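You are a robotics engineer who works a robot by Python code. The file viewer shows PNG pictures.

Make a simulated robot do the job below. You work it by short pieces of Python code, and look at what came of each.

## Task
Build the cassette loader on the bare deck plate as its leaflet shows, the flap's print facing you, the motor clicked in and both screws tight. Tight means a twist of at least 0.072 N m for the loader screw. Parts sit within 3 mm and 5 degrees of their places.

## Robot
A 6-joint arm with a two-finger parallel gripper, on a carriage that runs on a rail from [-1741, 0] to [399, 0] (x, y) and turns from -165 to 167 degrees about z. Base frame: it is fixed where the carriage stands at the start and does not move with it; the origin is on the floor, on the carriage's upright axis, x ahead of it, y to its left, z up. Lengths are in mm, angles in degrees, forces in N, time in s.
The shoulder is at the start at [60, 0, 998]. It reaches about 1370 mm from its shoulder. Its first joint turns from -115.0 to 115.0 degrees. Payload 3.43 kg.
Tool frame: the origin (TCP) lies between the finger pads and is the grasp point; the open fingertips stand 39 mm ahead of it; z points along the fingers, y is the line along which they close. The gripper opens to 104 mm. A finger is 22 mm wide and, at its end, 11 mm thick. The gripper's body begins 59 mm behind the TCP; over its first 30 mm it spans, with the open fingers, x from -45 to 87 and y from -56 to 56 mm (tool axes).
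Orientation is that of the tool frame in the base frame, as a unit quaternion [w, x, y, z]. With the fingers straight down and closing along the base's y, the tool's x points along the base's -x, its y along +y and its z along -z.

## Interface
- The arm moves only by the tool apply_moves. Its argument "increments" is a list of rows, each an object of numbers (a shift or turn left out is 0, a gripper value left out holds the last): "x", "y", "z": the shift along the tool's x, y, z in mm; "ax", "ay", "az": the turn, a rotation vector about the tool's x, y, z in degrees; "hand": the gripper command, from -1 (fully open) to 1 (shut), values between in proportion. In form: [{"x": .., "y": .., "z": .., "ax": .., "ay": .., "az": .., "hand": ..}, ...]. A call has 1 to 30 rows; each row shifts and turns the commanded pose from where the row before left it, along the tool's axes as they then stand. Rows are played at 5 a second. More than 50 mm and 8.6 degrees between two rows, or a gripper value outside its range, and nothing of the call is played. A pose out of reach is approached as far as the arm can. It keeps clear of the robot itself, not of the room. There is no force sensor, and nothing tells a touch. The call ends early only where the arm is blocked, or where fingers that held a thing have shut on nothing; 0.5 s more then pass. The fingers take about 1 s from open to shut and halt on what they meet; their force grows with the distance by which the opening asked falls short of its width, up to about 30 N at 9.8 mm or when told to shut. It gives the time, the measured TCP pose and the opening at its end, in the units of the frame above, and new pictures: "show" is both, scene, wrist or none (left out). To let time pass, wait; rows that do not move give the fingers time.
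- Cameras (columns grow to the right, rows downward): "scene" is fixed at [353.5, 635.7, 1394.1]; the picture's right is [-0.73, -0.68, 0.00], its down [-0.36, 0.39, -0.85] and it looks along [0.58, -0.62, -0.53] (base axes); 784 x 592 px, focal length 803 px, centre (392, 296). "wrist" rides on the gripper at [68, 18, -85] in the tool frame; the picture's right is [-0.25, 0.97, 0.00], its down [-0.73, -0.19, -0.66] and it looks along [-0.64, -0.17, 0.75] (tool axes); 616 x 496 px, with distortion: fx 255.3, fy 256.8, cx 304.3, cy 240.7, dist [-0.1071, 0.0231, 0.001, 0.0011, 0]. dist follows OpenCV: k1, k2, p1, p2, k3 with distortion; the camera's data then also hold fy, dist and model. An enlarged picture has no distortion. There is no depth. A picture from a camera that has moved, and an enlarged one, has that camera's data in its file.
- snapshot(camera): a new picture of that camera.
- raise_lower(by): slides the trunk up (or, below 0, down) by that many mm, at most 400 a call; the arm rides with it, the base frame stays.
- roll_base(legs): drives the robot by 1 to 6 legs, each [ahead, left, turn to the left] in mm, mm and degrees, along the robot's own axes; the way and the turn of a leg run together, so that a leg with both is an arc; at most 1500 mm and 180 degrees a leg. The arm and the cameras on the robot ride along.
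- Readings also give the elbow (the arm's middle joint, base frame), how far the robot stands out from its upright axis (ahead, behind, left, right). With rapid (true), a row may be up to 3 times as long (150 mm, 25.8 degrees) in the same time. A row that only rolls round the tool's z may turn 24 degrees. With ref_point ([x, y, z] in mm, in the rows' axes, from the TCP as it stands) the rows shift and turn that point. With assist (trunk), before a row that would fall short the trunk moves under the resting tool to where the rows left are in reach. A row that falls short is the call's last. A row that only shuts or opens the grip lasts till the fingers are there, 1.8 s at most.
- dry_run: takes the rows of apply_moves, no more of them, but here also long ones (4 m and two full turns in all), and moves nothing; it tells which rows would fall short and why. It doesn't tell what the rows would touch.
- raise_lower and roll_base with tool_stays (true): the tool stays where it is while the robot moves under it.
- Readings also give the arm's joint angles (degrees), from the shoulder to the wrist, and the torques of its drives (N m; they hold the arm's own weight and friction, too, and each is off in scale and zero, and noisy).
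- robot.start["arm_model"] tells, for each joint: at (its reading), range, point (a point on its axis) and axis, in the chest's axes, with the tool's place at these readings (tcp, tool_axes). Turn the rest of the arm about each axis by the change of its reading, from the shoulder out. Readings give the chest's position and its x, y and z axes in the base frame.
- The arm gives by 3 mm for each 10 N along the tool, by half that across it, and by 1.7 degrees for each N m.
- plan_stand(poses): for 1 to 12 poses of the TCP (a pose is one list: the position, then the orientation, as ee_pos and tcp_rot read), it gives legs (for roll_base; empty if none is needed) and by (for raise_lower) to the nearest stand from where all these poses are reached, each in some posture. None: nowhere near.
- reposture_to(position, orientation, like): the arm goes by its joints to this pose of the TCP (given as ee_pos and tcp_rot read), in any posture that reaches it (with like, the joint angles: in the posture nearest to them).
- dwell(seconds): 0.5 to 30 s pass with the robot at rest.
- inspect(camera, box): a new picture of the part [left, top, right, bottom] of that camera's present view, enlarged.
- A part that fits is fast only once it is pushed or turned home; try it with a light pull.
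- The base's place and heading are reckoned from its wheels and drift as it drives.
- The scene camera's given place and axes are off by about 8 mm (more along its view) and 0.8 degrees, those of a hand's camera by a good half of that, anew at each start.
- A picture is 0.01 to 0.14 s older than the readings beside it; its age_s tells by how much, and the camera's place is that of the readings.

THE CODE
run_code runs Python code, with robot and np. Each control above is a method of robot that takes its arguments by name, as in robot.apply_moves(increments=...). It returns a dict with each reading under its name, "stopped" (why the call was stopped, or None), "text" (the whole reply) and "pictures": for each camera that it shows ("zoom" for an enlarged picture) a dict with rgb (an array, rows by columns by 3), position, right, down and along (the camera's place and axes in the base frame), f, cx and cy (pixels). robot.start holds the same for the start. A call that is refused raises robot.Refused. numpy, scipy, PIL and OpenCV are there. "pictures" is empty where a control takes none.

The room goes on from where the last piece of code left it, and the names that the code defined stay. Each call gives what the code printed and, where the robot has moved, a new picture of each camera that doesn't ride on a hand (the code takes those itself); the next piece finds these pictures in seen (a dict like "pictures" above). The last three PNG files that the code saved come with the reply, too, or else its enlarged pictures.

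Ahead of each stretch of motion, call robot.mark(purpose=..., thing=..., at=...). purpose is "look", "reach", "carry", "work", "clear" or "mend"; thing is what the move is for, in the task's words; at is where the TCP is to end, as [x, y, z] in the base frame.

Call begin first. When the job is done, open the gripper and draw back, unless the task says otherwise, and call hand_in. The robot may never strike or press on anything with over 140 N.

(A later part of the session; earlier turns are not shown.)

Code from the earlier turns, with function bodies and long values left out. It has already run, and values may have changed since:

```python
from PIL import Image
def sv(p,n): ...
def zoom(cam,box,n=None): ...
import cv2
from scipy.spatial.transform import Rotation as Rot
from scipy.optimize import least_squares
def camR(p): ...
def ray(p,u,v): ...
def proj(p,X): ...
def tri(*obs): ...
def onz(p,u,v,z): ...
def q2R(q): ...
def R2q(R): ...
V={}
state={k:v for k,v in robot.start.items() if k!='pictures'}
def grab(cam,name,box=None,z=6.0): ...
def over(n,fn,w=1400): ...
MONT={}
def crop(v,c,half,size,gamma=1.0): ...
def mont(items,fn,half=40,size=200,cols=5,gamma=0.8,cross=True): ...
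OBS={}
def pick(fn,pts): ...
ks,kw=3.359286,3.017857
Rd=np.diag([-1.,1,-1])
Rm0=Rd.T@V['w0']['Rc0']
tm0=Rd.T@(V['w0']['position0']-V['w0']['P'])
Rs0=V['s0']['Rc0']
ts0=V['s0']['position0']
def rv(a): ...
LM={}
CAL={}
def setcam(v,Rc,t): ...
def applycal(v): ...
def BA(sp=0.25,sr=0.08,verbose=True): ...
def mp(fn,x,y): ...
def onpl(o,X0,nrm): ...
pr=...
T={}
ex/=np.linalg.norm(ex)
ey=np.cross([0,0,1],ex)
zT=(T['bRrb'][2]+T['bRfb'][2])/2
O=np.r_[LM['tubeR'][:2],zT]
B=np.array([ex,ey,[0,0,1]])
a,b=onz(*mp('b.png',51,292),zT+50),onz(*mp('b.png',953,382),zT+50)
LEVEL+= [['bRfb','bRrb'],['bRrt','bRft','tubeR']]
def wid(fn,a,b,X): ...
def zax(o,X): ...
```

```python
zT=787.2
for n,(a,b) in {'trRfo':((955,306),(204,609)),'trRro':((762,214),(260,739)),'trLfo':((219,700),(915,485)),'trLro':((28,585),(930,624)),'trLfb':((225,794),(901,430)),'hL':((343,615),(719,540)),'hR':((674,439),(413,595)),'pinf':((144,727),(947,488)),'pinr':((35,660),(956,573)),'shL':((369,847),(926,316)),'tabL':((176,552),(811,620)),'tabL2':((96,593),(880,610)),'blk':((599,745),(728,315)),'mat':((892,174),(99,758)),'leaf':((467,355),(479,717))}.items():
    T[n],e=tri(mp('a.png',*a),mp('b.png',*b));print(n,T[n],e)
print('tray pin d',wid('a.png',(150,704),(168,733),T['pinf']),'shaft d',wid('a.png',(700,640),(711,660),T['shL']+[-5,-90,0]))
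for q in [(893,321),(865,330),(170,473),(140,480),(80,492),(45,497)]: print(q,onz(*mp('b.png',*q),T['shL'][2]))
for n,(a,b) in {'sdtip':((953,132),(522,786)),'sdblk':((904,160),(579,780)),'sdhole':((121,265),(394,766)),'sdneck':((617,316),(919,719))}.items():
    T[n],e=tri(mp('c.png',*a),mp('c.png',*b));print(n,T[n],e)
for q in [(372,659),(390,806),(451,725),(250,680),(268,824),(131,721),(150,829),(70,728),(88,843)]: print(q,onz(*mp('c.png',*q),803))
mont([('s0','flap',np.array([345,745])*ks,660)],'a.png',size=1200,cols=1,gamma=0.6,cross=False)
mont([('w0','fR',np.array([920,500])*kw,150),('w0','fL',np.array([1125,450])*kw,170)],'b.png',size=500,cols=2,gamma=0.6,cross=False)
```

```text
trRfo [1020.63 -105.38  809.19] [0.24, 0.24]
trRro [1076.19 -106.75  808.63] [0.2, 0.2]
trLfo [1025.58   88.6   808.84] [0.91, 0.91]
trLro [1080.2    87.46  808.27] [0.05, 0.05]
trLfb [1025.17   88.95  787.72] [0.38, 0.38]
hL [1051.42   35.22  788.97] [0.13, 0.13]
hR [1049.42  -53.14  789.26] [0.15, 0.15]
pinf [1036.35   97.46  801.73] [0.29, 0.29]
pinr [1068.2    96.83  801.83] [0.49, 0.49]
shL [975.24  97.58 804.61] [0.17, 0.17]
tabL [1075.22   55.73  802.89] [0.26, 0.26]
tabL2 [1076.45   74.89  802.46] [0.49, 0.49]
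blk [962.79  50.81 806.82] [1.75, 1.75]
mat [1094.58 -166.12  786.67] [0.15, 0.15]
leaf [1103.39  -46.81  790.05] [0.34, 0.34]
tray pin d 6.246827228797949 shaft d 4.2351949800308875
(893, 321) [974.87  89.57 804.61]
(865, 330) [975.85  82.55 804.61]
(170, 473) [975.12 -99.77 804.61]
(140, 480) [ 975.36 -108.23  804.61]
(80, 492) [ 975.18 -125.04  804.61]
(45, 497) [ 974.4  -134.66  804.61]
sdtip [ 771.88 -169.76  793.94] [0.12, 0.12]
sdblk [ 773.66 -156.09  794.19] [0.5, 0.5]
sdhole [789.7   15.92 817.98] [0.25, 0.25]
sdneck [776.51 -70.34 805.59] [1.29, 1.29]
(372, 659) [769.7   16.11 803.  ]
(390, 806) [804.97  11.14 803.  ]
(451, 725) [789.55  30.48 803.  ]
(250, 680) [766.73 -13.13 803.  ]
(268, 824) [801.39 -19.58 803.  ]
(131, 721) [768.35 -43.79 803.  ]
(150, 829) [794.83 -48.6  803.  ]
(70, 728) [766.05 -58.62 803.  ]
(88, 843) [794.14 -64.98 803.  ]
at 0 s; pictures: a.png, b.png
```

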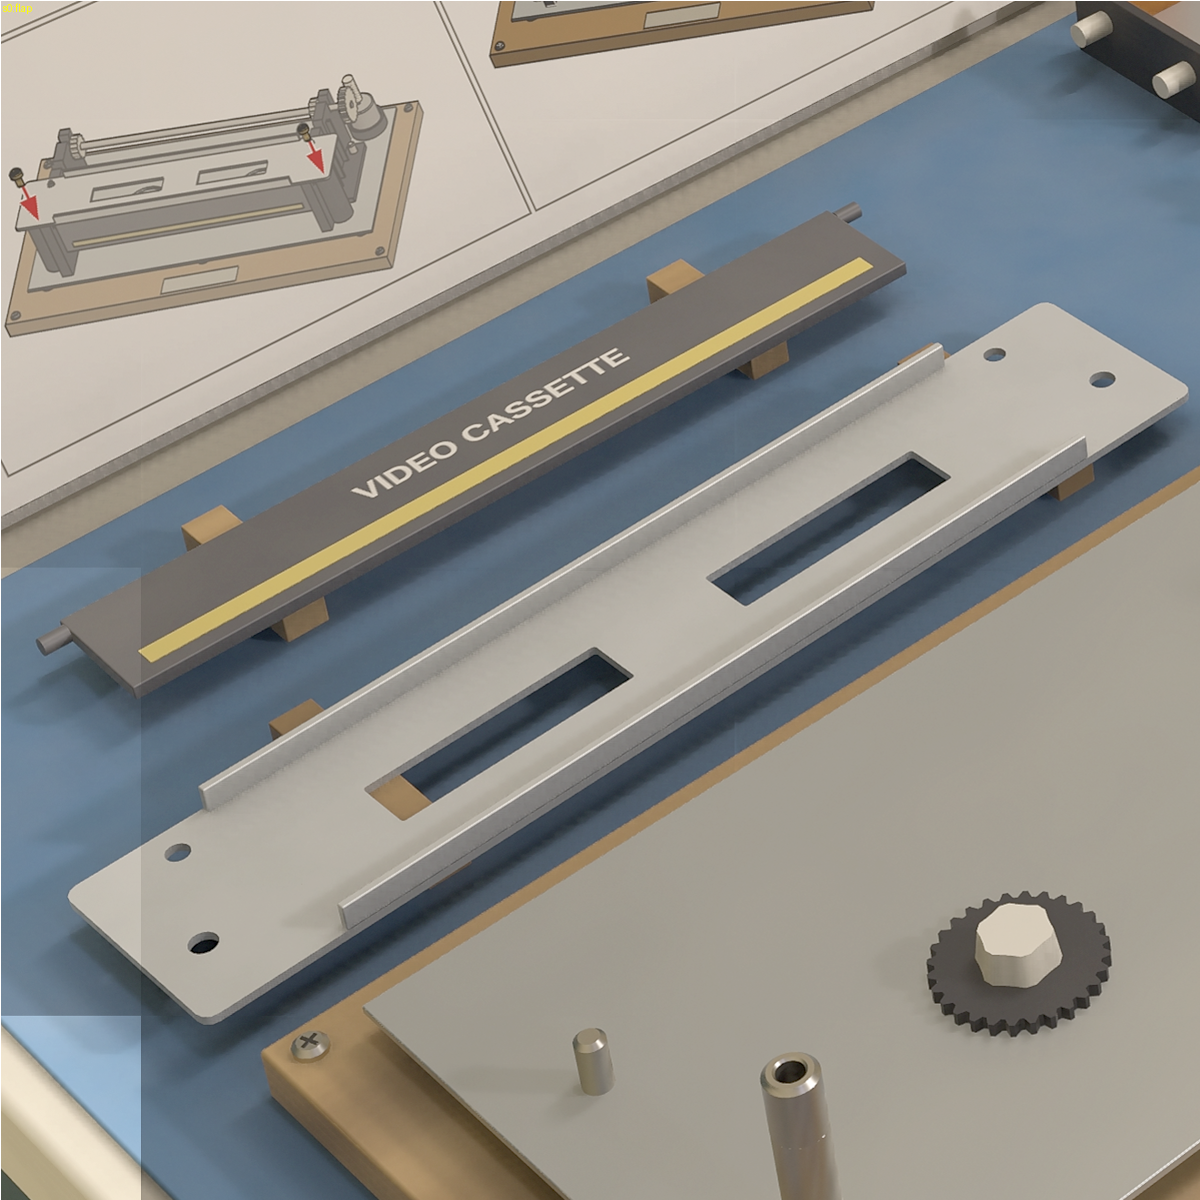

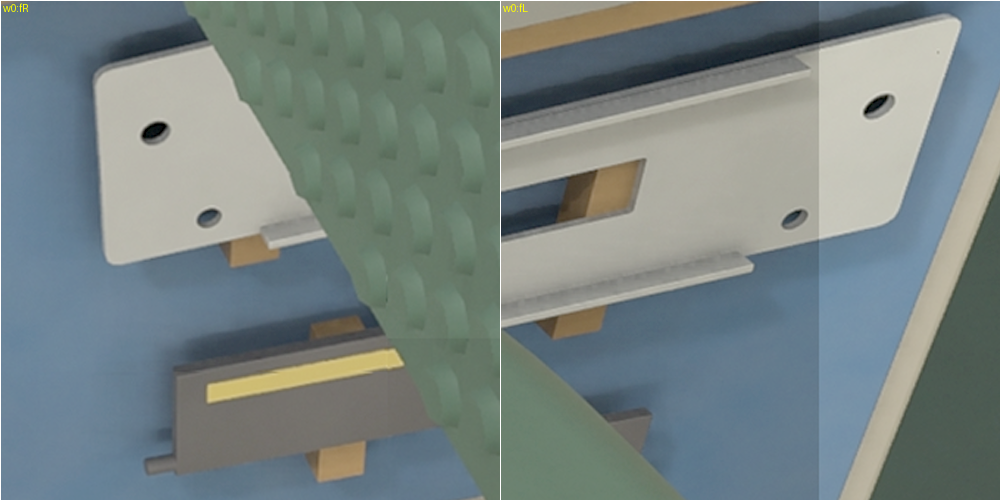

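```python
for n,(a,b) in {'tpR1':((1102,379),(155,132)),'tpR2':((994,354),(208,217)),'tpL1':((203,942),(879,106)),'tpL2':((177,852),(794,219)),'flF':((338,906),(810,66)),'flR':((199,787),(753,270)),'flRR':((938,343),(266,250)),'fpRf':((907,263),(175,376)),'fpRr':((832,210),(177,475)),'fpLf':((134,683),(652,416)),'fpPin':((857,208),(145,466)),'st1':((873,265),(207,385)),'st2':((862,257),(207,403)),'blkF':((683,259),(318,481)),'blkT':((270,720),(601,330))}.items():
    T[n],e=tri(mp('a.png',*a),mp('b.png',*b));print(n,T[n],e)
    if n in('tpR1','tpR2','tpL1','tpL2','st1','st2'): pick('a.png',[(*a,n)]);pick('b.png',[(*b,n)])
z=T['fpRf'][2]
print(onz(*mp('a.png',60,620),z),onz(*mp('a.png',43,646),z-2),zax(mp('a.png',137,698),T['fpLf']),'pin d',wid('a.png',(50,630),(61,648),T['fpLf']))
z=T['tpL1'][2]
for q in [(63,892),(207,1022),(1044,298),(1196,392)]: print(onz(*mp('a.png',*q),z))
print('holes',wid('a.png',(188,944),(219,940),T['tpL1']),wid('a.png',(164,854),(191,850),T['tpL2']))
s0=V['s0']
a=onz(s0,*(np.array([143,720])*ks),790);b=T['leaf'];print('leaf bottom',a,b)
e=(a-b)/np.linalg.norm(a-b)
print('leaf top right',onpl((s0,*(np.array([468,139])*ks)),b,e))
print('table edge',onz(s0,*(np.array([900,770])*ks),786.5))
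# leaflet: from above, rectified
n=np.cross(e,onpl((s0,*(np.array([468,139])*ks)),b,e)-b);n/=np.linalg.norm(n)
src=np.array([[139,258],[589,54],[705,337],[267,555]],float)
zz=zoom('scene',[230,220,340,302])
k=4.2
def d2(x,y): return [(415-y)*k,(930-x)*k]
H=cv2.getPerspectiveTransform(src.astype('f4'),np.array([d2(918.7,402.8),d2(918.7,115.1),d2(761.3,115.1),d2(761.3,402.8)],'f4'))
w=cv2.warpPerspective(zz['rgb'],H,(1320,760),flags=cv2.INTER_CUBIC);Image.fromarray((255*(w/255.)**0.6).astype('u1')).save('c.png')
```

```text
tpR1 [964.07 177.19 797.82] [0.03, 0.03]
tpR2 [988.51 187.65 797.69] [0.09, 0.09]
tpL1 [958.19 401.74 798.  ] [0.09, 0.09]
tpL2 [983.18 392.57 797.81] [0.07, 0.07]
flF [941.45 381.65 803.36] [0.56, 0.56]
flR [989.67 382.78 803.85] [0.2, 0.2]
flRR [995.44 197.4  802.99] [0.21, 0.21]
fpRf [1028.56  180.67  798.84] [0.27, 0.27]
fpRr [1056.41  180.67  800.1 ] [0.49, 0.49]
fpLf [1029.8   374.36  799.92] [0.03, 0.03]
fpPin [1054.79  174.67  797.75] [0.0, 0.0]
st1 [1032.37  187.13  799.72] [0.09, 0.09]
st2 [1036.93  186.99  799.92] [0.44, 0.44]
blkF [1070.83  212.5   796.02] [0.3, 0.3]
blkT [1004.02  359.95  796.59] [0.13, 0.13]
[1059.34  374.41  798.84] [1057.03  379.96  796.84] [1029.87  374.54  795.99] pin d 4.211095459589588
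[989.28 413.09 798.  ]
[939.56 411.88 798.  ]
[995.97 167.29 798.  ]
[945.32 166.28 798.  ]
holes 5.522123224471612 4.928321349727655
leaf bottom [1110.3   366.12  790.  ] [1103.39  -46.81  790.05]
leaf top right [1251.97  -49.27 1045.76]
table edge [722.05  65.72 786.5 ]
at 0 s; pictures: c.png
```

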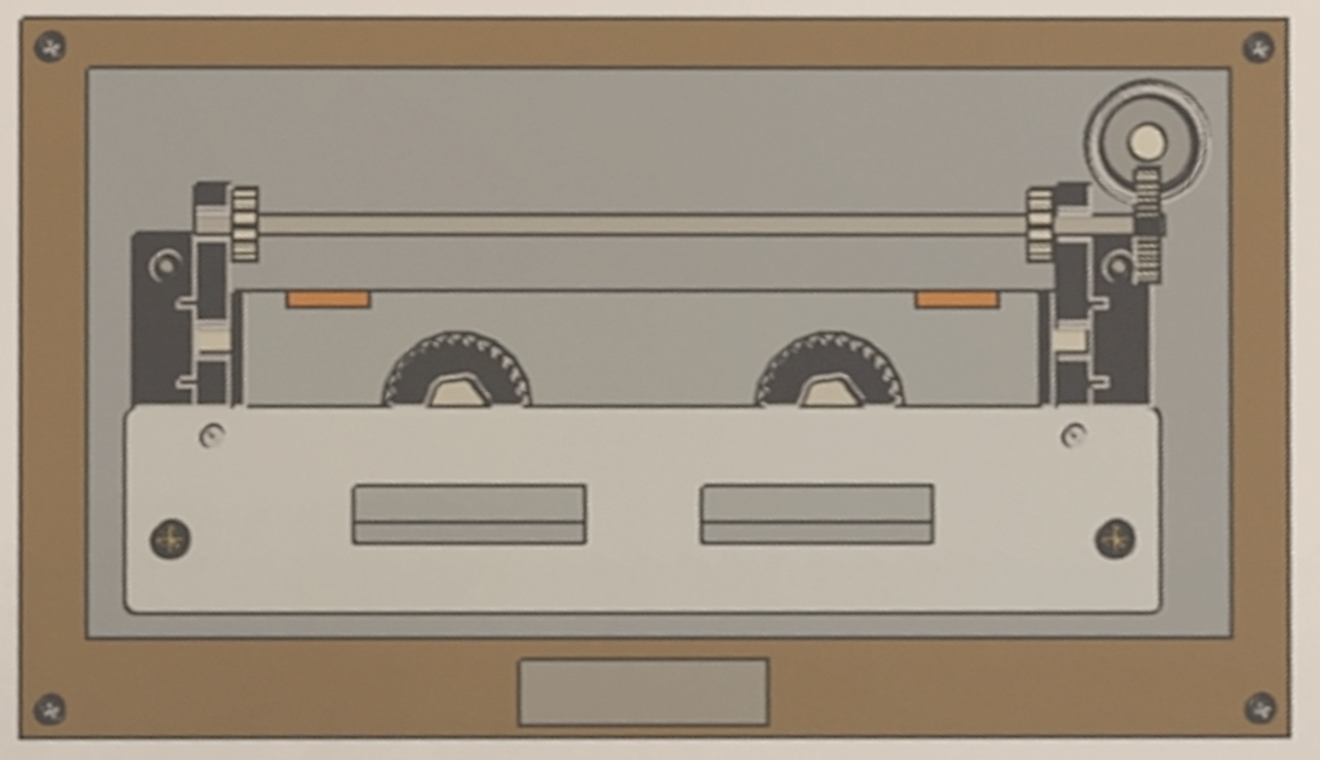

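```python
cmd=dict(P=np.array([709.3,37.3,1141.9]),R=Rd.copy(),gap=104.)
def Rz(a): return rv([0,0,a])
def g2h(g): return float(np.clip(1-g/52.,-1,1))
def rows_from(poses,P=None,R=None):
    P=cmd['P'] if P is None else P;R=cmd['R'] if R is None else R;rows=[]
    for p,r,g in poses:
        d=R.T@(p-P);a=np.degrees(Rot.from_matrix(R.T@r).as_rotvec())
        row={k:round(float(x),4) for k,x in zip(('x','y','z','ax','ay','az'),np.r_[d,a]) if abs(x)>5e-5}
        if g is not None: row['hand']=g2h(g)
        if not row: row={'x':0.0}
        rows.append(row);P,R=p,r
    return rows
def plan(wps,R1=None,gap=None,v=42,w=8.0,blend=30,rspan=(0,1),gspan=(0,0.7),ease=True):
    pts=[cmd['P']]+[np.array(p,float) for p in wps];path=[pts[0]]
    for i in range(1,len(pts)-1):
        a,b,c=pts[i-1:i+2];la,lc=np.linalg.norm(b-a),np.linalg.norm(c-b)
        p0=b+(a-b)/la*min(blend,la*0.45);p2=b+(c-b)/lc*min(blend,lc*0.45)
        path+=[(1-t)**2*p0+2*t*(1-t)*b+t*t*p2 for t in np.linspace(0,1,20)]
    path.append(pts[-1]);path=np.array(path)
    s=np.r_[0,np.cumsum(np.linalg.norm(np.diff(path,axis=0),axis=1))];Ls=s[-1]
    u=np.linspace(0,1,600)
    pos=lambda uu: np.array([np.interp(uu*Ls,s,path[:,k]) for k in range(3)])
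    R1=cmd['R'] if R1 is None else R1
    rvv=Rot.from_matrix(R1@cmd['R'].T).as_rotvec();ang=np.degrees(np.linalg.norm(rvv))
    fr=lambda uu: np.clip((uu-rspan[0])/(rspan[1]-rspan[0]),0,1)
    c=np.r_[0,np.cumsum(np.maximum(np.diff(u)*Ls/v,np.diff(fr(u))*ang/w)+1e-9)];C=c[-1]
    n=max(1,int(np.ceil(C-1e-4)))
    while True:
        wt=np.minimum(1,np.minimum(np.arange(n)+1,n-np.arange(n))/2.6) if ease else np.ones(n)
        if wt.sum()>=C-1e-4: break
        n+=1
    us=np.interp(np.cumsum(wt)/wt.sum()*C,c,u);us[-1]=1;out=[];g0=cmd['gap'];gl=g0
    for i,uu in enumerate(us):
        g=None
        if gap is not None:
            gg=g0+(gap-g0)*np.clip(((i+1)/n-gspan[0])/(gspan[1]-gspan[0]),0,1)
            if abs(gg-gap)<4: gg=gap
            if abs(gg-gl)>=4 or (gg==gap and gl!=gap): g=gg;gl=gg
        out.append((pos(uu),Rot.from_rotvec(rvv*fr(uu)).as_matrix()@cmd['R'],g))
    return out
LOG=[]
def upd(r,quiet=False):
    state.update({k:v for k,v in r.items() if k!='pictures'})
    e=np.array(state['ee_pos'])-cmd['P'];ea=np.degrees(Rot.from_matrix(q2R(state['tcp_rot'])@cmd['R'].T).as_rotvec())
    LOG.append((dict(state),cmd['P'].copy(),cmd['R'].copy()))
    if not quiet or r['stopped']: print('t',state['t'],'pos',state['ee_pos'],'err',e,ea,'gap',state['finger_gap'],'stop',r['stopped'],'\n   q',state['joint angles'],'tq',state['joint torques'],'chest',state['chest position'])
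    return e
def run(poses,quiet=False,**kw):
    k=int(np.ceil(len(poses)/30));m=int(np.ceil(len(poses)/k))
    for i in range(0,len(poses),m):
        ch=poses[i:i+m];r=robot.apply_moves(increments=rows_from(ch),**kw)
        cmd['P'],cmd['R']=ch[-1][0].copy(),ch[-1][1].copy()
        for p in ch:
            if p[2] is not None: cmd['gap']=p[2]
        e=upd(r,quiet)
        if r['stopped']: print(r['text']);raise RuntimeError('stopped')
    return e
def grip(g): return [(cmd['P'].copy(),cmd['R'].copy(),g)]
def mark(p,t,a): robot.mark(purpose=p,thing=t,at=[round(float(x),1) for x in a])
def snap(fn='w.png'): sv(robot.snapshot(camera='wrist')['pictures']['wrist'],fn)
def look(cam,name,box=None,z=6.0):
    v=grab(cam,name,box,z);v['cmdP']=cmd['P'].copy();v['cmdR']=cmd['R'].copy();applycal(v);return v
mark('reach','motor',[855.4,-19.7,839])
run(plan([[850,-18,930],[855.4,-19.7,892]],gap=44))
print(state['text'])
v=look('wrist','w1',[0,0,616,330]);over('w1','a.png')
print(v['R'].T@(v['position0']-v['P']),np.degrees(Rot.from_matrix(v['Rc0']@Rm0.T@Rd.T).as_rotvec()))
```

```text
t 2.3 pos [854.9, -19.0, 891.5] err [-0.5  0.7 -0.5] [ 0.11 -0.23  0.  ] gap 44.4 stop None 
   q [1.4, 43.5, 0.0, 103.8, 0.1, 32.6, -1.6] tq [-0.26, -74.74, -2.07, -9.26, -0.05, 0.09, 0.03] chest [-0.2, 1.5, 998.1]
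t: 2.3
ee_pos: [854.9, -19.0, 891.5]
tcp_rot: [0.002, 0.0, 1.0, 0.001]
finger_gap: 44.4
joint angles: [1.4, 43.5, 0.0, 103.8, 0.1, 32.6, -1.6]
joint torques: [-0.26, -74.74, -2.07, -9.26, -0.05, 0.09, 0.03]
elbow: [566.9, -12.9, 1467.4]
joints allow a turn about the tool's z of: [170.0, -170.0]
trunk travel left (down, up): [-613.0, 377.0]
robot x, y, heading: [-1.5, 0.2, -0.1]
stands out: [915.0, 1971.0, 393.0, 247.0]
chest position: [-0.2, 1.5, 998.1]
chest axes: [[1.0, 0.0, 0.0002], [0.0, 1.0, 0.0], [-0.0002, 0.0, 1.0]]
w1 (2299, 4225, 3) scale 3.017857142857143
[ 65.86  18.57 -85.83] [ 0.12 -0.19  0.05]
at 2 s; pictures: scene, a.png
```

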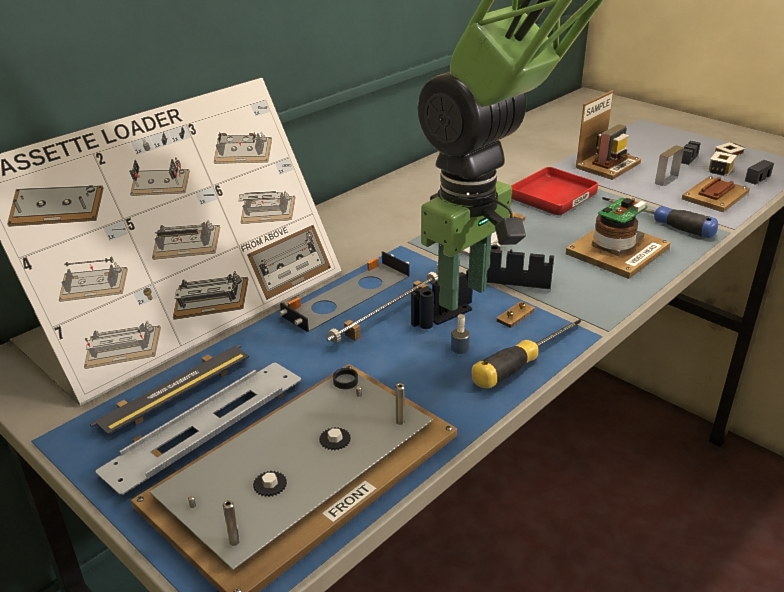

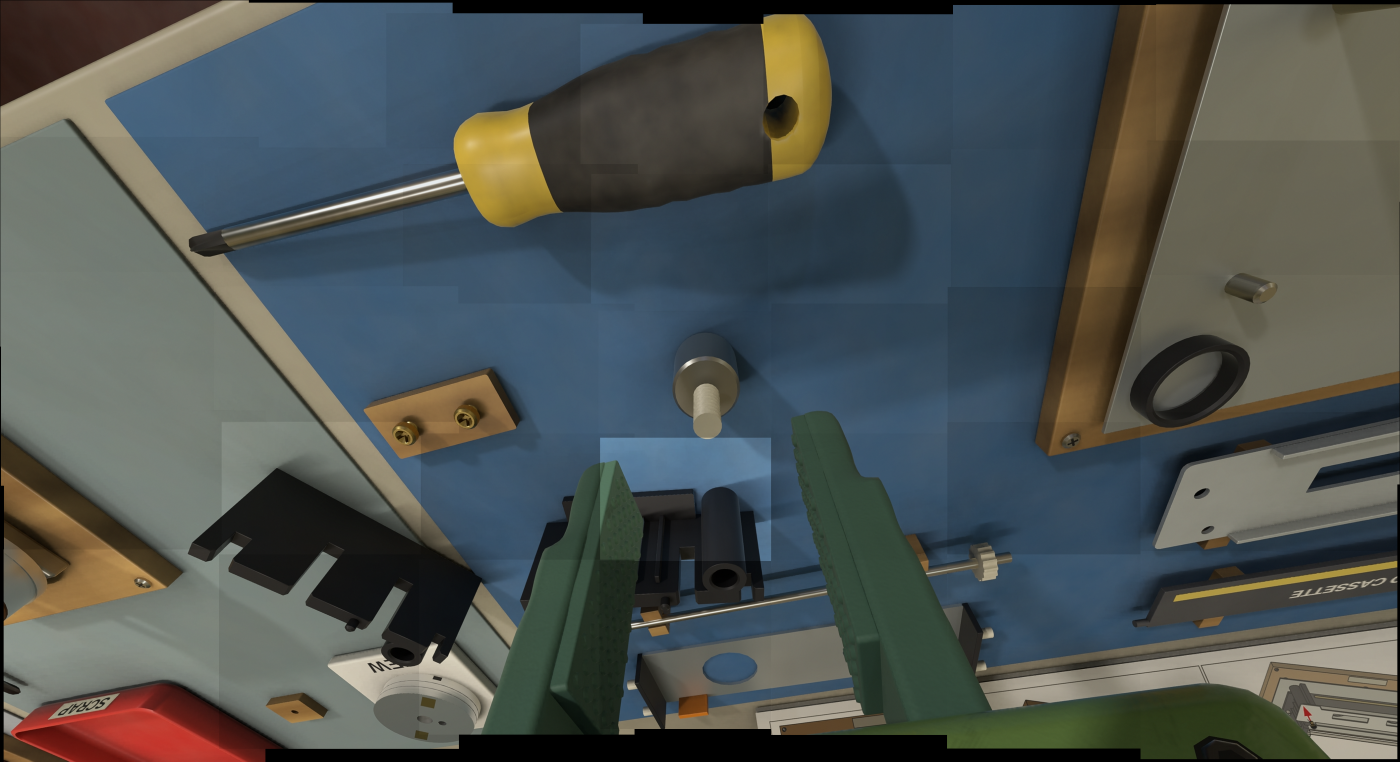

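```python
look('scene','s1',[410,190,520,360])
def padpt(v,n,dz=0):
    w,zt,zb,yo=CAL['pad'];d=v.get('d',np.zeros(6));R=rv(d[3:])@v['R'];P=v['P']+d[:3]
    return P+R@np.array([w*(1 if n[4]=='+' else -1),(v['gap']/2+yo)*(1 if n[3]=='+' else -1),(zt if n[5]=='t' else zb)+dz])
def lmm(vn,names,fn,half=60,**k):
    A={**T,**LM}
    mont([(vn,n,proj(V[vn],padpt(V[vn],n) if n.startswith('pad') else A[n])) for n in names],fn,half=half,**k)
for n,z in [('bLfbi',zT),('bLrbi',zT),('bLrti',zT+51),('bLrt',zT+51),('bLfti',zT+51),('tubeL',zT+51)]: T[n]=onz(V['s0'],*OBS[('s0',n)],z)
lmm('w1',['worm','s1','s2','tubeR','pinR','scrBR','tpR1','tpR2','st1','vh1','bRfb','bRft','bLfbi','bLrbi','bLrti','bLfti','tubeL'],'a.png',gamma=0.55)
lmm('w1',['pad-+t','pad--t','pad-+b','pad++t','pad++b','pad+-b'],'b.png',half=80,size=330,cols=3,gamma=0.6)
lmm('s1',['pad-+t','pad-+b','pad++t','pad++b'],'c.png',half=80,size=400,cols=2,gamma=0.6)
```

```text
at 2 s; pictures: a.png, b.png, c.png
```

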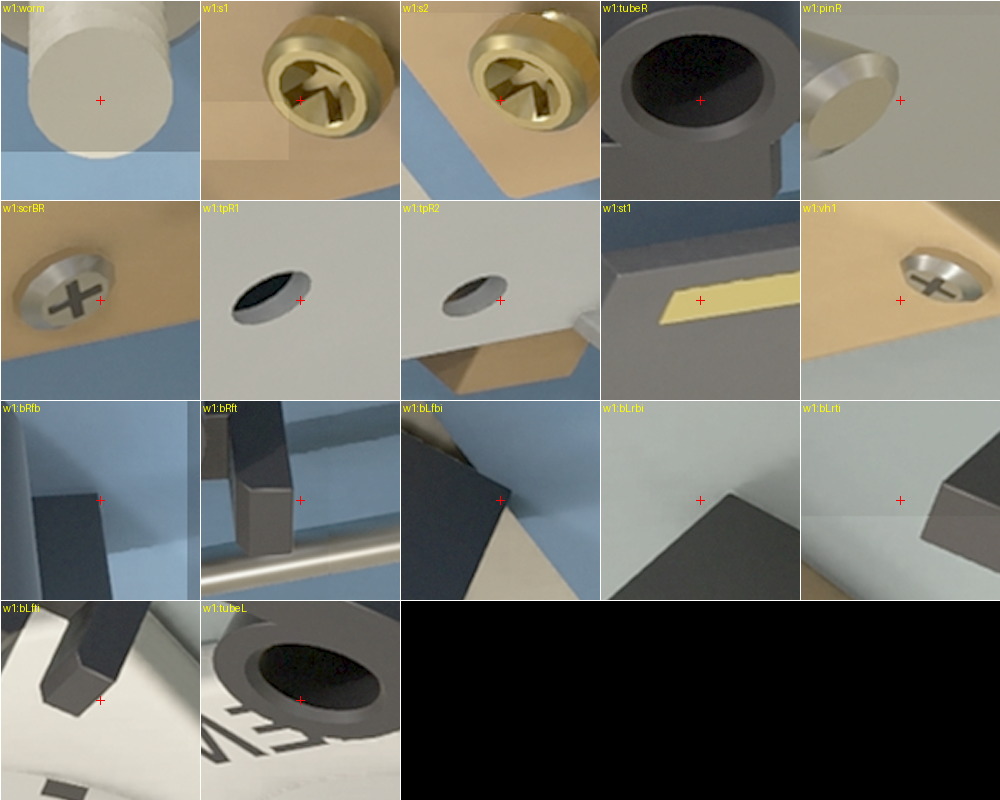

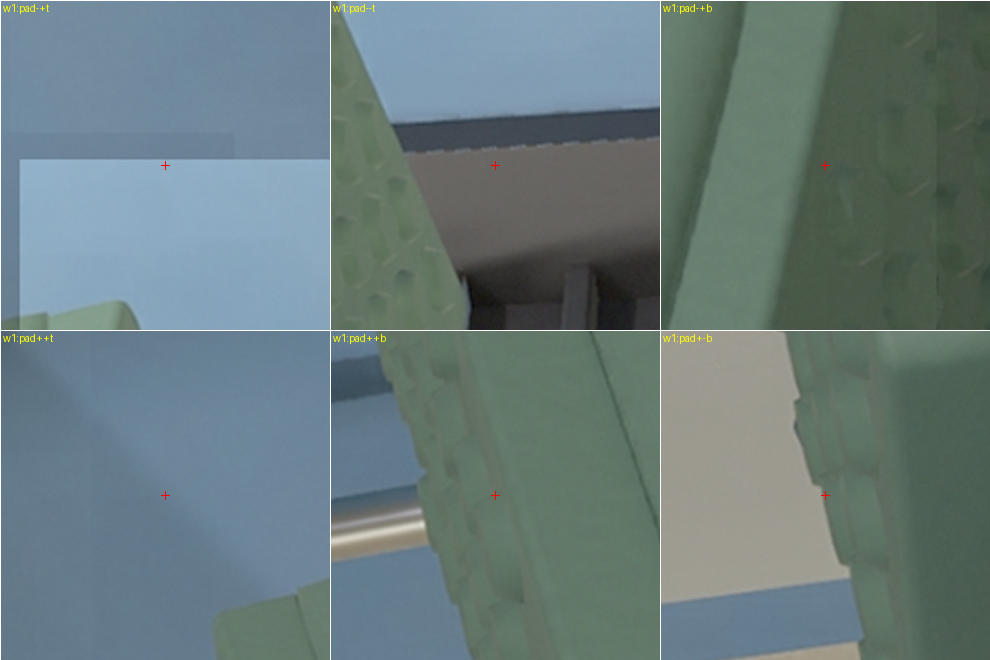

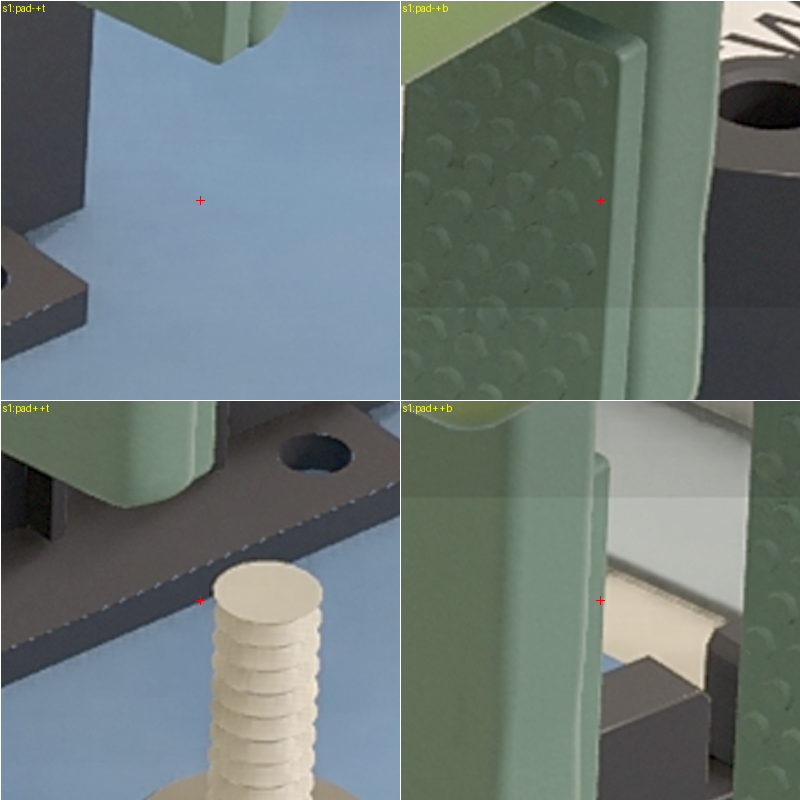

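```python
pick('a.png',[(101,92),(322,94),(524,88),(699,89),(848,113),(76,300),(272,297),(475,295),(674,290),(934,287),(99,493),(292,489),(512,493),(730,493),(944,482),(920,538,'bLrt'),(115,682),(316,686)])
pick('c.png',[(220,67),(622,52),(215,470),(611,457)])
v=V['w1']
mont([('w1',n,proj(v,padpt(v,n,-12))) for n in ['pad-+t','pad--t','pad-+b','pad++t','pad++b','pad+-b']],'b.png',half=100,size=330,cols=3,gamma=0.6)
over('s1','c.png',700)
```

```text
s1 (1020, 784, 3) scale 1.1199999999999999
at 2 s; pictures: b.png, c.png
```

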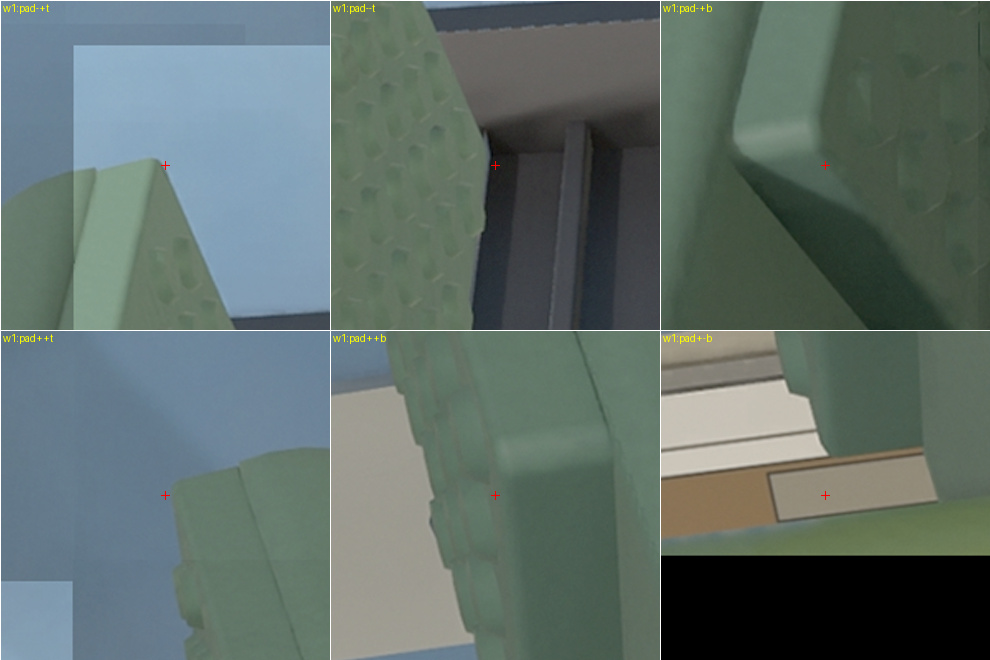

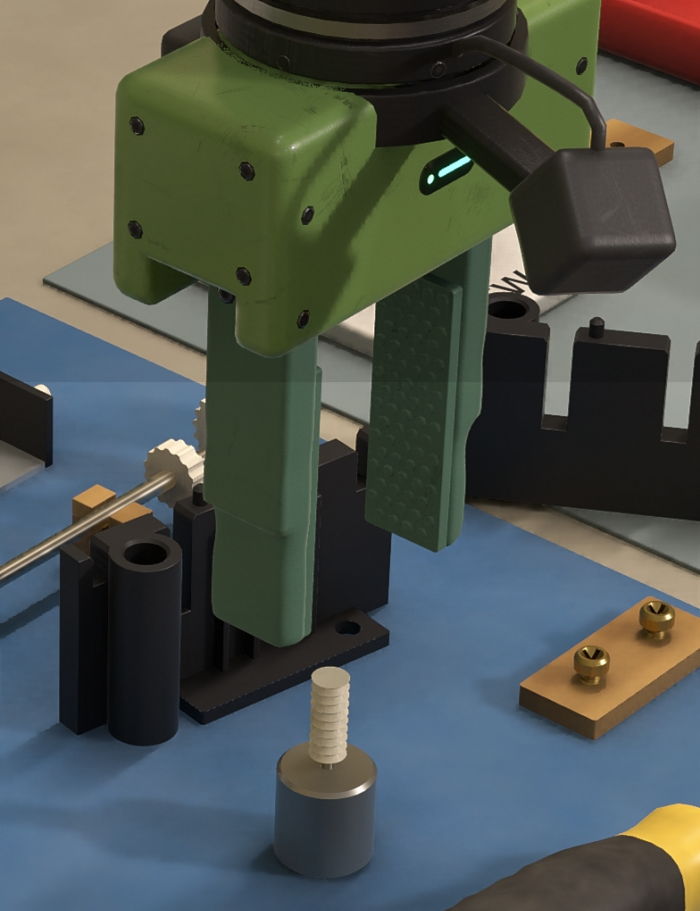

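```python
pick('b.png',[(160,155),(488,146),(814,141),(172,481),(502,458),(830,458)])
for n in V: V[n]['pid']=n[1:]
V['w0']['P']=V['s0']['P']=np.array(robot.start['ee_pos'])
from scipy.sparse import lil_matrix
POSE={};TIES=[]
def applycal(v):
    v['pid']=v['name'][1:]
    if v['pid'] in POSE: v['d']=POSE[v['pid']][:6]
    if v['cam']=='scene': setcam(v,CAL['Rs'],CAL['ts'])
    else:
        d=v.get('d',np.zeros(6));R=rv(d[3:6])@v['R'];P=v['P']+d[:3]
        setcam(v,R@CAL['Rm'],P+R@CAL['tm'])
def BA(sp=0.5,sr=0.15,verbose=True):
    cnt={}
    for vn,n in OBS: cnt[n]=cnt.get(n,0)+1
    names=sorted(n for n in cnt if not n.startswith('pad') and cnt[n]>1)
    obs=[(vn,n,uv) for (vn,n),uv in OBS.items() if n in names or n.startswith('pad')]
    pids=sorted({vn[1:] for vn,n,uv in obs},key=lambda s:int(s));ref={vn[1:]:V[vn] for vn,n,uv in obs}
    X0=[LM[n] if n in LM else tri(*[(V[vn],*uv) for vn,m,uv in obs if m==n])[0] for n in names]
    o=16+8*len(pids);x0=np.r_[CAL.get('x',np.r_[np.zeros(12),10.6,39,-29.5,0]),np.ravel([POSE.get(p,np.r_[np.zeros(6),-11*(p!='0'),0]) for p in pids]),np.ravel(X0)]
    def res(x,rep=False):
        Rs=rv(x[3:6])@Rs0;ts=ts0+x[:3];Rm=rv(x[9:12])@Rm0;tm=tm0+x[6:9];w,zt,zb,yo=x[12:16]
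        D=dict(zip(pids,x[16:o].reshape(-1,8)));X=dict(zip(names,x[o:].reshape(-1,3)));C={}
        for p in pids:
            R=rv(D[p][3:6])@ref[p]['R'];P=ref[p]['P']+D[p][:3];C[p]=(R@Rm,P+R@tm,R,P)
        r=[]
        for vn,n,uv in obs:
            v=V[vn];p=vn[1:];Rc,t,R,P=C[p]
            if v['cam']=='scene': Rc,t=Rs,ts
            if n.startswith('pad'):
                Y=P+R@np.array([w*(1 if n[4]=='+' else -1),((v['gap']+D[p][7])/2+yo)*(1 if n[3]=='+' else -1),(zt if n[5]=='t' else zb)+D[p][6]]);s=2.5
            else: Y=X[n];s=1.0
            c=(Y-t)@Rc;e=np.array([v['f']*c[0]/c[2]+v['cx'],v['f']*c[1]/c[2]+v['cy']])-uv
            r+=[e[0]/s,e[1]/s]
            if rep and np.hypot(*e)>2*s: print('  res',vn,n,e)
        for g in LEVEL:
            g=[n for n in g if n in X];r+=[(X[n][2]-X[g[0]][2])/0.1 for n in g[1:]]
        r+=list(x[:3]/10)+list(x[3:6]/0.8)+list(x[6:9]/5)+list(x[9:12]/0.5)+[(w-10.7)/0.5,(zt-39)/0.4,(yo-0.1)/0.5,D['0'][6]/0.01]
        for p in pids: r+=list(D[p][:3]/sp)+list(D[p][3:6]/sr)+[(D[p][6]+10)/20,D[p][7]/0.3]
        if rep:
            CAL.update(Rs=Rs,ts=ts,Rm=Rm,tm=tm,pad=x[12:16],x=x[:16]);LM.update(X);POSE.update(D)
        return np.array(r)
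    s=least_squares(res,x0,loss='soft_l1',f_scale=2,ftol=1e-6);res(s.x,True)
    sd=np.sqrt(np.diag(np.linalg.inv(s.jac.T@s.jac)))
    for v in V.values(): applycal(v)
    print('cost',s.cost,'n',len(s.fun)-len(x0));print('scene',s.x[:6],sd[:6]);print('wrist',s.x[6:12],sd[6:12]);print('pad',s.x[12:16])
    for p in pids:
        v=ref[p];print(p,POSE[p],'gap',v['gap'],'vs cmd',v['P']+POSE[p][:3]-v.get('cmdP',v['P']),np.degrees(Rot.from_matrix(rv(POSE[p][3:6])@v['R']@v.get('cmdR',Rd).T).as_rotvec()))
    if verbose:
        for n,e in zip(names,sd[o:].reshape(-1,3)): print(n,LM[n],e)
LEVEL+=[['tpR1','tpR2','tpL1','tpL2']]
BA()
```

```text
cost 25.05364460444773 n 130
scene [-9.75  4.27  7.71  1.    0.17  0.39] [1.79 1.78 1.42 0.05 0.07 0.12]
wrist [ 6.76 -4.43 -2.17  0.19 -0.31  0.66] [0.3  0.2  0.59 0.06 0.09 0.09]
pad [ 10.67  39.03 -30.19   0.57]
0 [-0.11  0.13 -0.15 -0.01 -0.01 -0.01  0.   -0.19] gap 104.2 vs cmd [-0.11  0.13 -0.15] [-0.01 -0.01 -0.01]
1 [  0.13  -0.14   0.13  -0.04   0.07   0.01 -10.89   0.28] gap 44.4 vs cmd [-0.37  0.56 -0.37] [ 0.07 -0.16  0.01]
bLfbi [ 939.33 -166.81  783.18] [1.19 1.23 1.37]
bLfti [ 939.13 -166.72  834.85] [1.55 1.66 1.49]
bLrbi [ 851.63 -217.67  783.94] [0.82 1.16 1.17]
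bLrt [ 855.45 -224.06  835.49] [0.87 1.42 1.13]
bLrti [ 851.55 -217.43  835.47] [0.84 1.38 1.12]
bRfb [932.12 -15.5  783.93] [0.69 0.53 0.89]
bRft [932.15 -15.69 835.32] [0.65 0.51 0.78]
bRrb [ 912.96 -114.76  783.93] [0.73 0.67 0.89]
bRrt [ 912.6  -114.54  835.33] [0.69 0.64 0.78]
footR [909.46 -93.93 787.92] [0.79 0.75 1.02]
hubL [834.77 309.07 813.7 ] [0.85 0.83 0.79]
hubR [834.66 219.49 813.69] [0.71 0.66 0.79]
pinL [868.64 378.67 815.56] [0.99 0.99 0.78]
pinR [868.4  149.76 815.55] [0.62 0.57 0.77]
postL [802.9  377.6  854.65] [0.93 0.96 0.73]
postR [802.87 150.83 854.68] [0.58 0.54 0.73]
ring [897.85 143.08 812.5 ] [0.71 0.6  0.85]
s1 [ 848.18 -114.51  797.79] [0.61 0.58 0.89]
s2 [ 848.07 -142.49  797.79] [0.64 0.64 0.89]
sa1 [ 984.76 -608.43  796.9 ] [2.3  3.59 2.09]
sa2 [ 984.32 -697.58  796.9 ] [2.42 3.97 2.09]
scrBL [921.04 406.6  798.01] [1.1  1.08 0.81]
scrBR [921.1  115.96 797.99] [0.68 0.57 0.8 ]
scrFL [762.16 406.62 798.01] [1.   1.03 0.8 ]
scrFR [761.88 116.09 798.  ] [0.54 0.52 0.8 ]
st1 [1035.77  188.62  796.23] [0.94 0.81 0.88]
st2 [1040.09  188.55  796.57] [1.05 0.84 0.96]
t1 [ 781.94 -620.35  795.87] [1.55 2.42 1.4 ]
t2 [ 843.67 -620.53  795.87] [1.62 2.43 1.4 ]
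t3 [ 781.95 -709.83  795.87] [1.72 2.71 1.4 ]
tpL1 [961.   405.46 794.66] [1.13 1.11 0.85]
tpL2 [986.13 396.19 794.64] [1.15 1.11 0.85]
tpR1 [966.72 178.73 794.65] [0.79 0.71 0.84]
tpR2 [991.31 189.3  794.63] [0.85 0.75 0.85]
tubeL [ 934.17 -188.52  833.55] [2.44 3.   2.35]
tubeR [923.26 -30.01 835.33] [0.64 0.51 0.78]
vh1 [ 885.57 -324.28  797.93] [0.95 1.12 0.96]
vh2 [ 790.19 -324.31  797.93] [0.91 1.07 0.96]
vh3 [ 789.97 -434.51  797.93] [1.1  1.33 0.96]
worm [856.62 -19.95 833.99] [0.54 0.43 0.8 ]
at 2 s; pictures: none, as the robot has not moved
```

```python
zT=783.9
mark('reach','motor',[856.8,-20.2,822])
run(plan([[856.8,-20.2,822]],v=25)+grip(0))
v=look('wrist','w2',[0,0,616,330]);over('w2','a.png')
look('scene','s2',[410,230,520,370]);over('s2','b.png',700)
```

```text
Traceback (most recent call last):
  File "code23", line 4, in <module>
    run(plan([[856.8,-20.2,822]],v=25)+grip(0))
    ~~~^^^^^^^^^^^^^^^^^^^^^^^^^^^^^^^^^^^^^^^^
  File "code19", line 52, in run
    ch=poses[i:i+m];r=robot.apply_moves(increments=rows_from(ch),**kw)
                      ~~~~~~~~~~~~~~~~~^^^^^^^^^^^^^^^^^^^^^^^^^^^^^^^
Refused: row 6 steps farther than a row can; nothing moved
at 2 s; pictures: scene
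```

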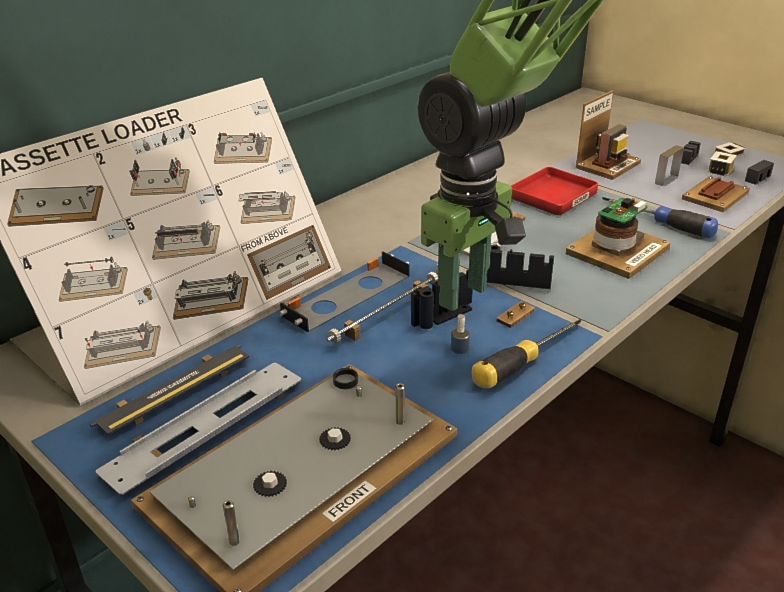

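```python
class S:
    def __init__(s): s.p=[];s.c=dict(cmd)
    def go(s,*wps,**k):
        keep=dict(cmd);cmd.update(s.c)
        try: ps=plan(list(wps),**k)
        finally: cmd.update(keep)
        return s.add(ps)
    def add(s,ps):
        for p in ps:
            s.p.append(p);s.c['P'],s.c['R']=p[0],p[1]
            if p[2] is not None: s.c['gap']=p[2]
        return s
    def grip(s,g): return s.add([(s.c['P'],s.c['R'],g)])
    def wait(s,n=1): return s.add([(s.c['P'],s.c['R'],None)]*n)
    def run(s,**k): return run(s.p,**k)
    def dry(s):
        k=int(np.ceil(len(s.p)/30));ps=s.p[::-1][::k][::-1]
        print(len(s.p),'rows;',robot.dry_run(increments=rows_from(ps))['text']);return s
del grip
S().go([856.8,-20.2,822],v=25).wait().grip(0).run()
v=look('wrist','w2',[0,0,616,330]);over('w2','a.png')
look('scene','s2',[410,230,520,370]);over('s2','b.png',700)
```

```text
t 4.4 pos [856.8, -21.4, 822.5] err [ 0.  -1.2  0.5] [ 0.   -0.23  0.  ] gap 24.0 stop None 
   q [1.4, 48.1, 0.0, 104.7, 0.1, 27.0, -1.6] tq [0.14, -77.32, -0.84, -7.23, 0.07, 0.08, -0.08] chest [-0.0, 1.5, 998.0]
w2 (2299, 4225, 3) scale 3.017857142857143
s2 (840, 784, 3) scale 1.1199999999999999
at 4 s; pictures: scene, a.png, b.png
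```

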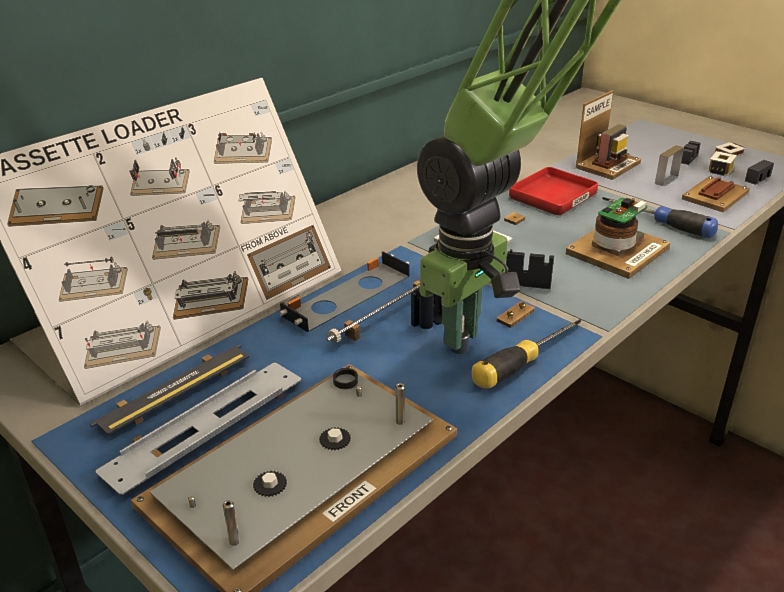

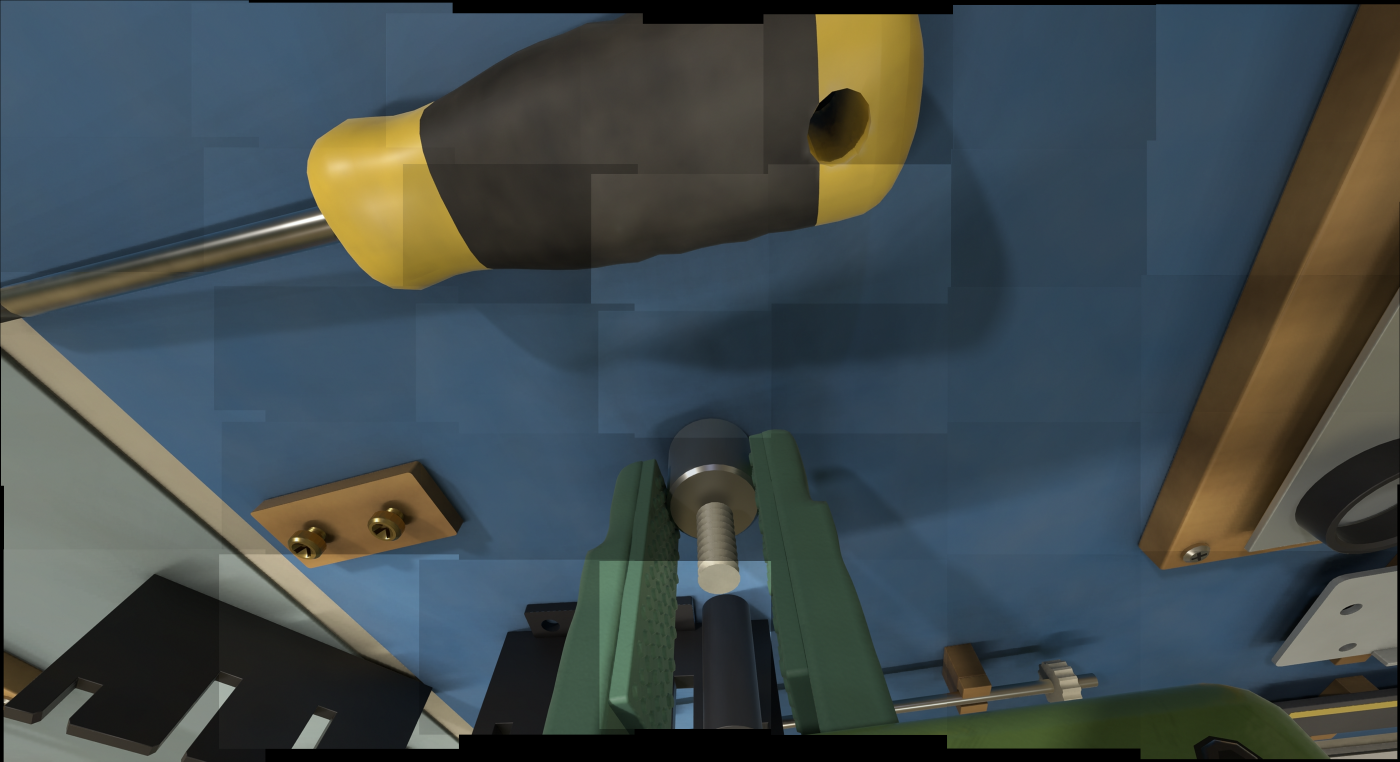

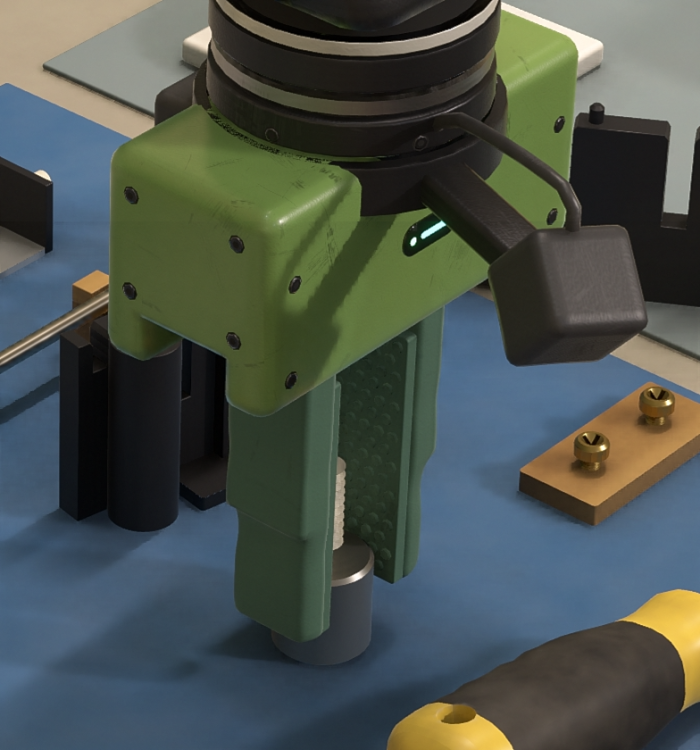

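```python
def dzg(g): return -13.3*(1-(g/104.)**2)
def padpt(v,n,dz=None):
    w,zt,zb,yo=CAL['pad'];d=v.get('d',np.zeros(6));R=rv(d[3:6])@v['R'];P=v['P']+d[:3]
    if dz is None: dz=dzg(v['gap'])
    return P+R@np.array([w*(1 if n[4]=='+' else -1),(v['gap']/2+yo)*(1 if n[3]=='+' else -1),(zt if n[5]=='t' else zb)+dz])
mark('carry','motor',[897.9,143,841.5])
S().go([856.8,-20.2,880],[897.9,143.0,880],[897.9,143.0,860],v=35,blend=25).run()
look('wrist','w3',[0,0,616,330]);over('w3','c.png')
look('scene','s3',[290,270,410,410])
lmm('w2',['s1','s2','footR','scrBR','tpR1','tpR2','bRfb','bRrb','bLfbi','bLrbi','pad-+t','pad-+b','pad++t','pad++b'],'a.png',half=70,gamma=0.55)
lmm('w3',['postR','pinR','scrFR','hubR','hubL','tubeR','footR','bRfb','bRft','tpR1','tpR2','st1','pad-+t','pad-+b','pad++t','pad++b'],'b.png',half=80,gamma=0.55)
```

```text
t 6.7 pos [897.6, 142.6, 860.9] err [-0.3 -0.4  0.9] [ 0.   -0.23  0.  ] gap 24.0 stop None 
   q [-9.7, 48.2, 0.0, 96.5, 0.0, 35.1, 9.6] tq [0.79, -79.79, -0.22, -8.93, -0.16, -0.03, -0.13] chest [-0.1, 1.5, 998.0]
w3 (2299, 4225, 3) scale 3.017857142857143
at 7 s; pictures: scene, c.png, a.png, b.png
```

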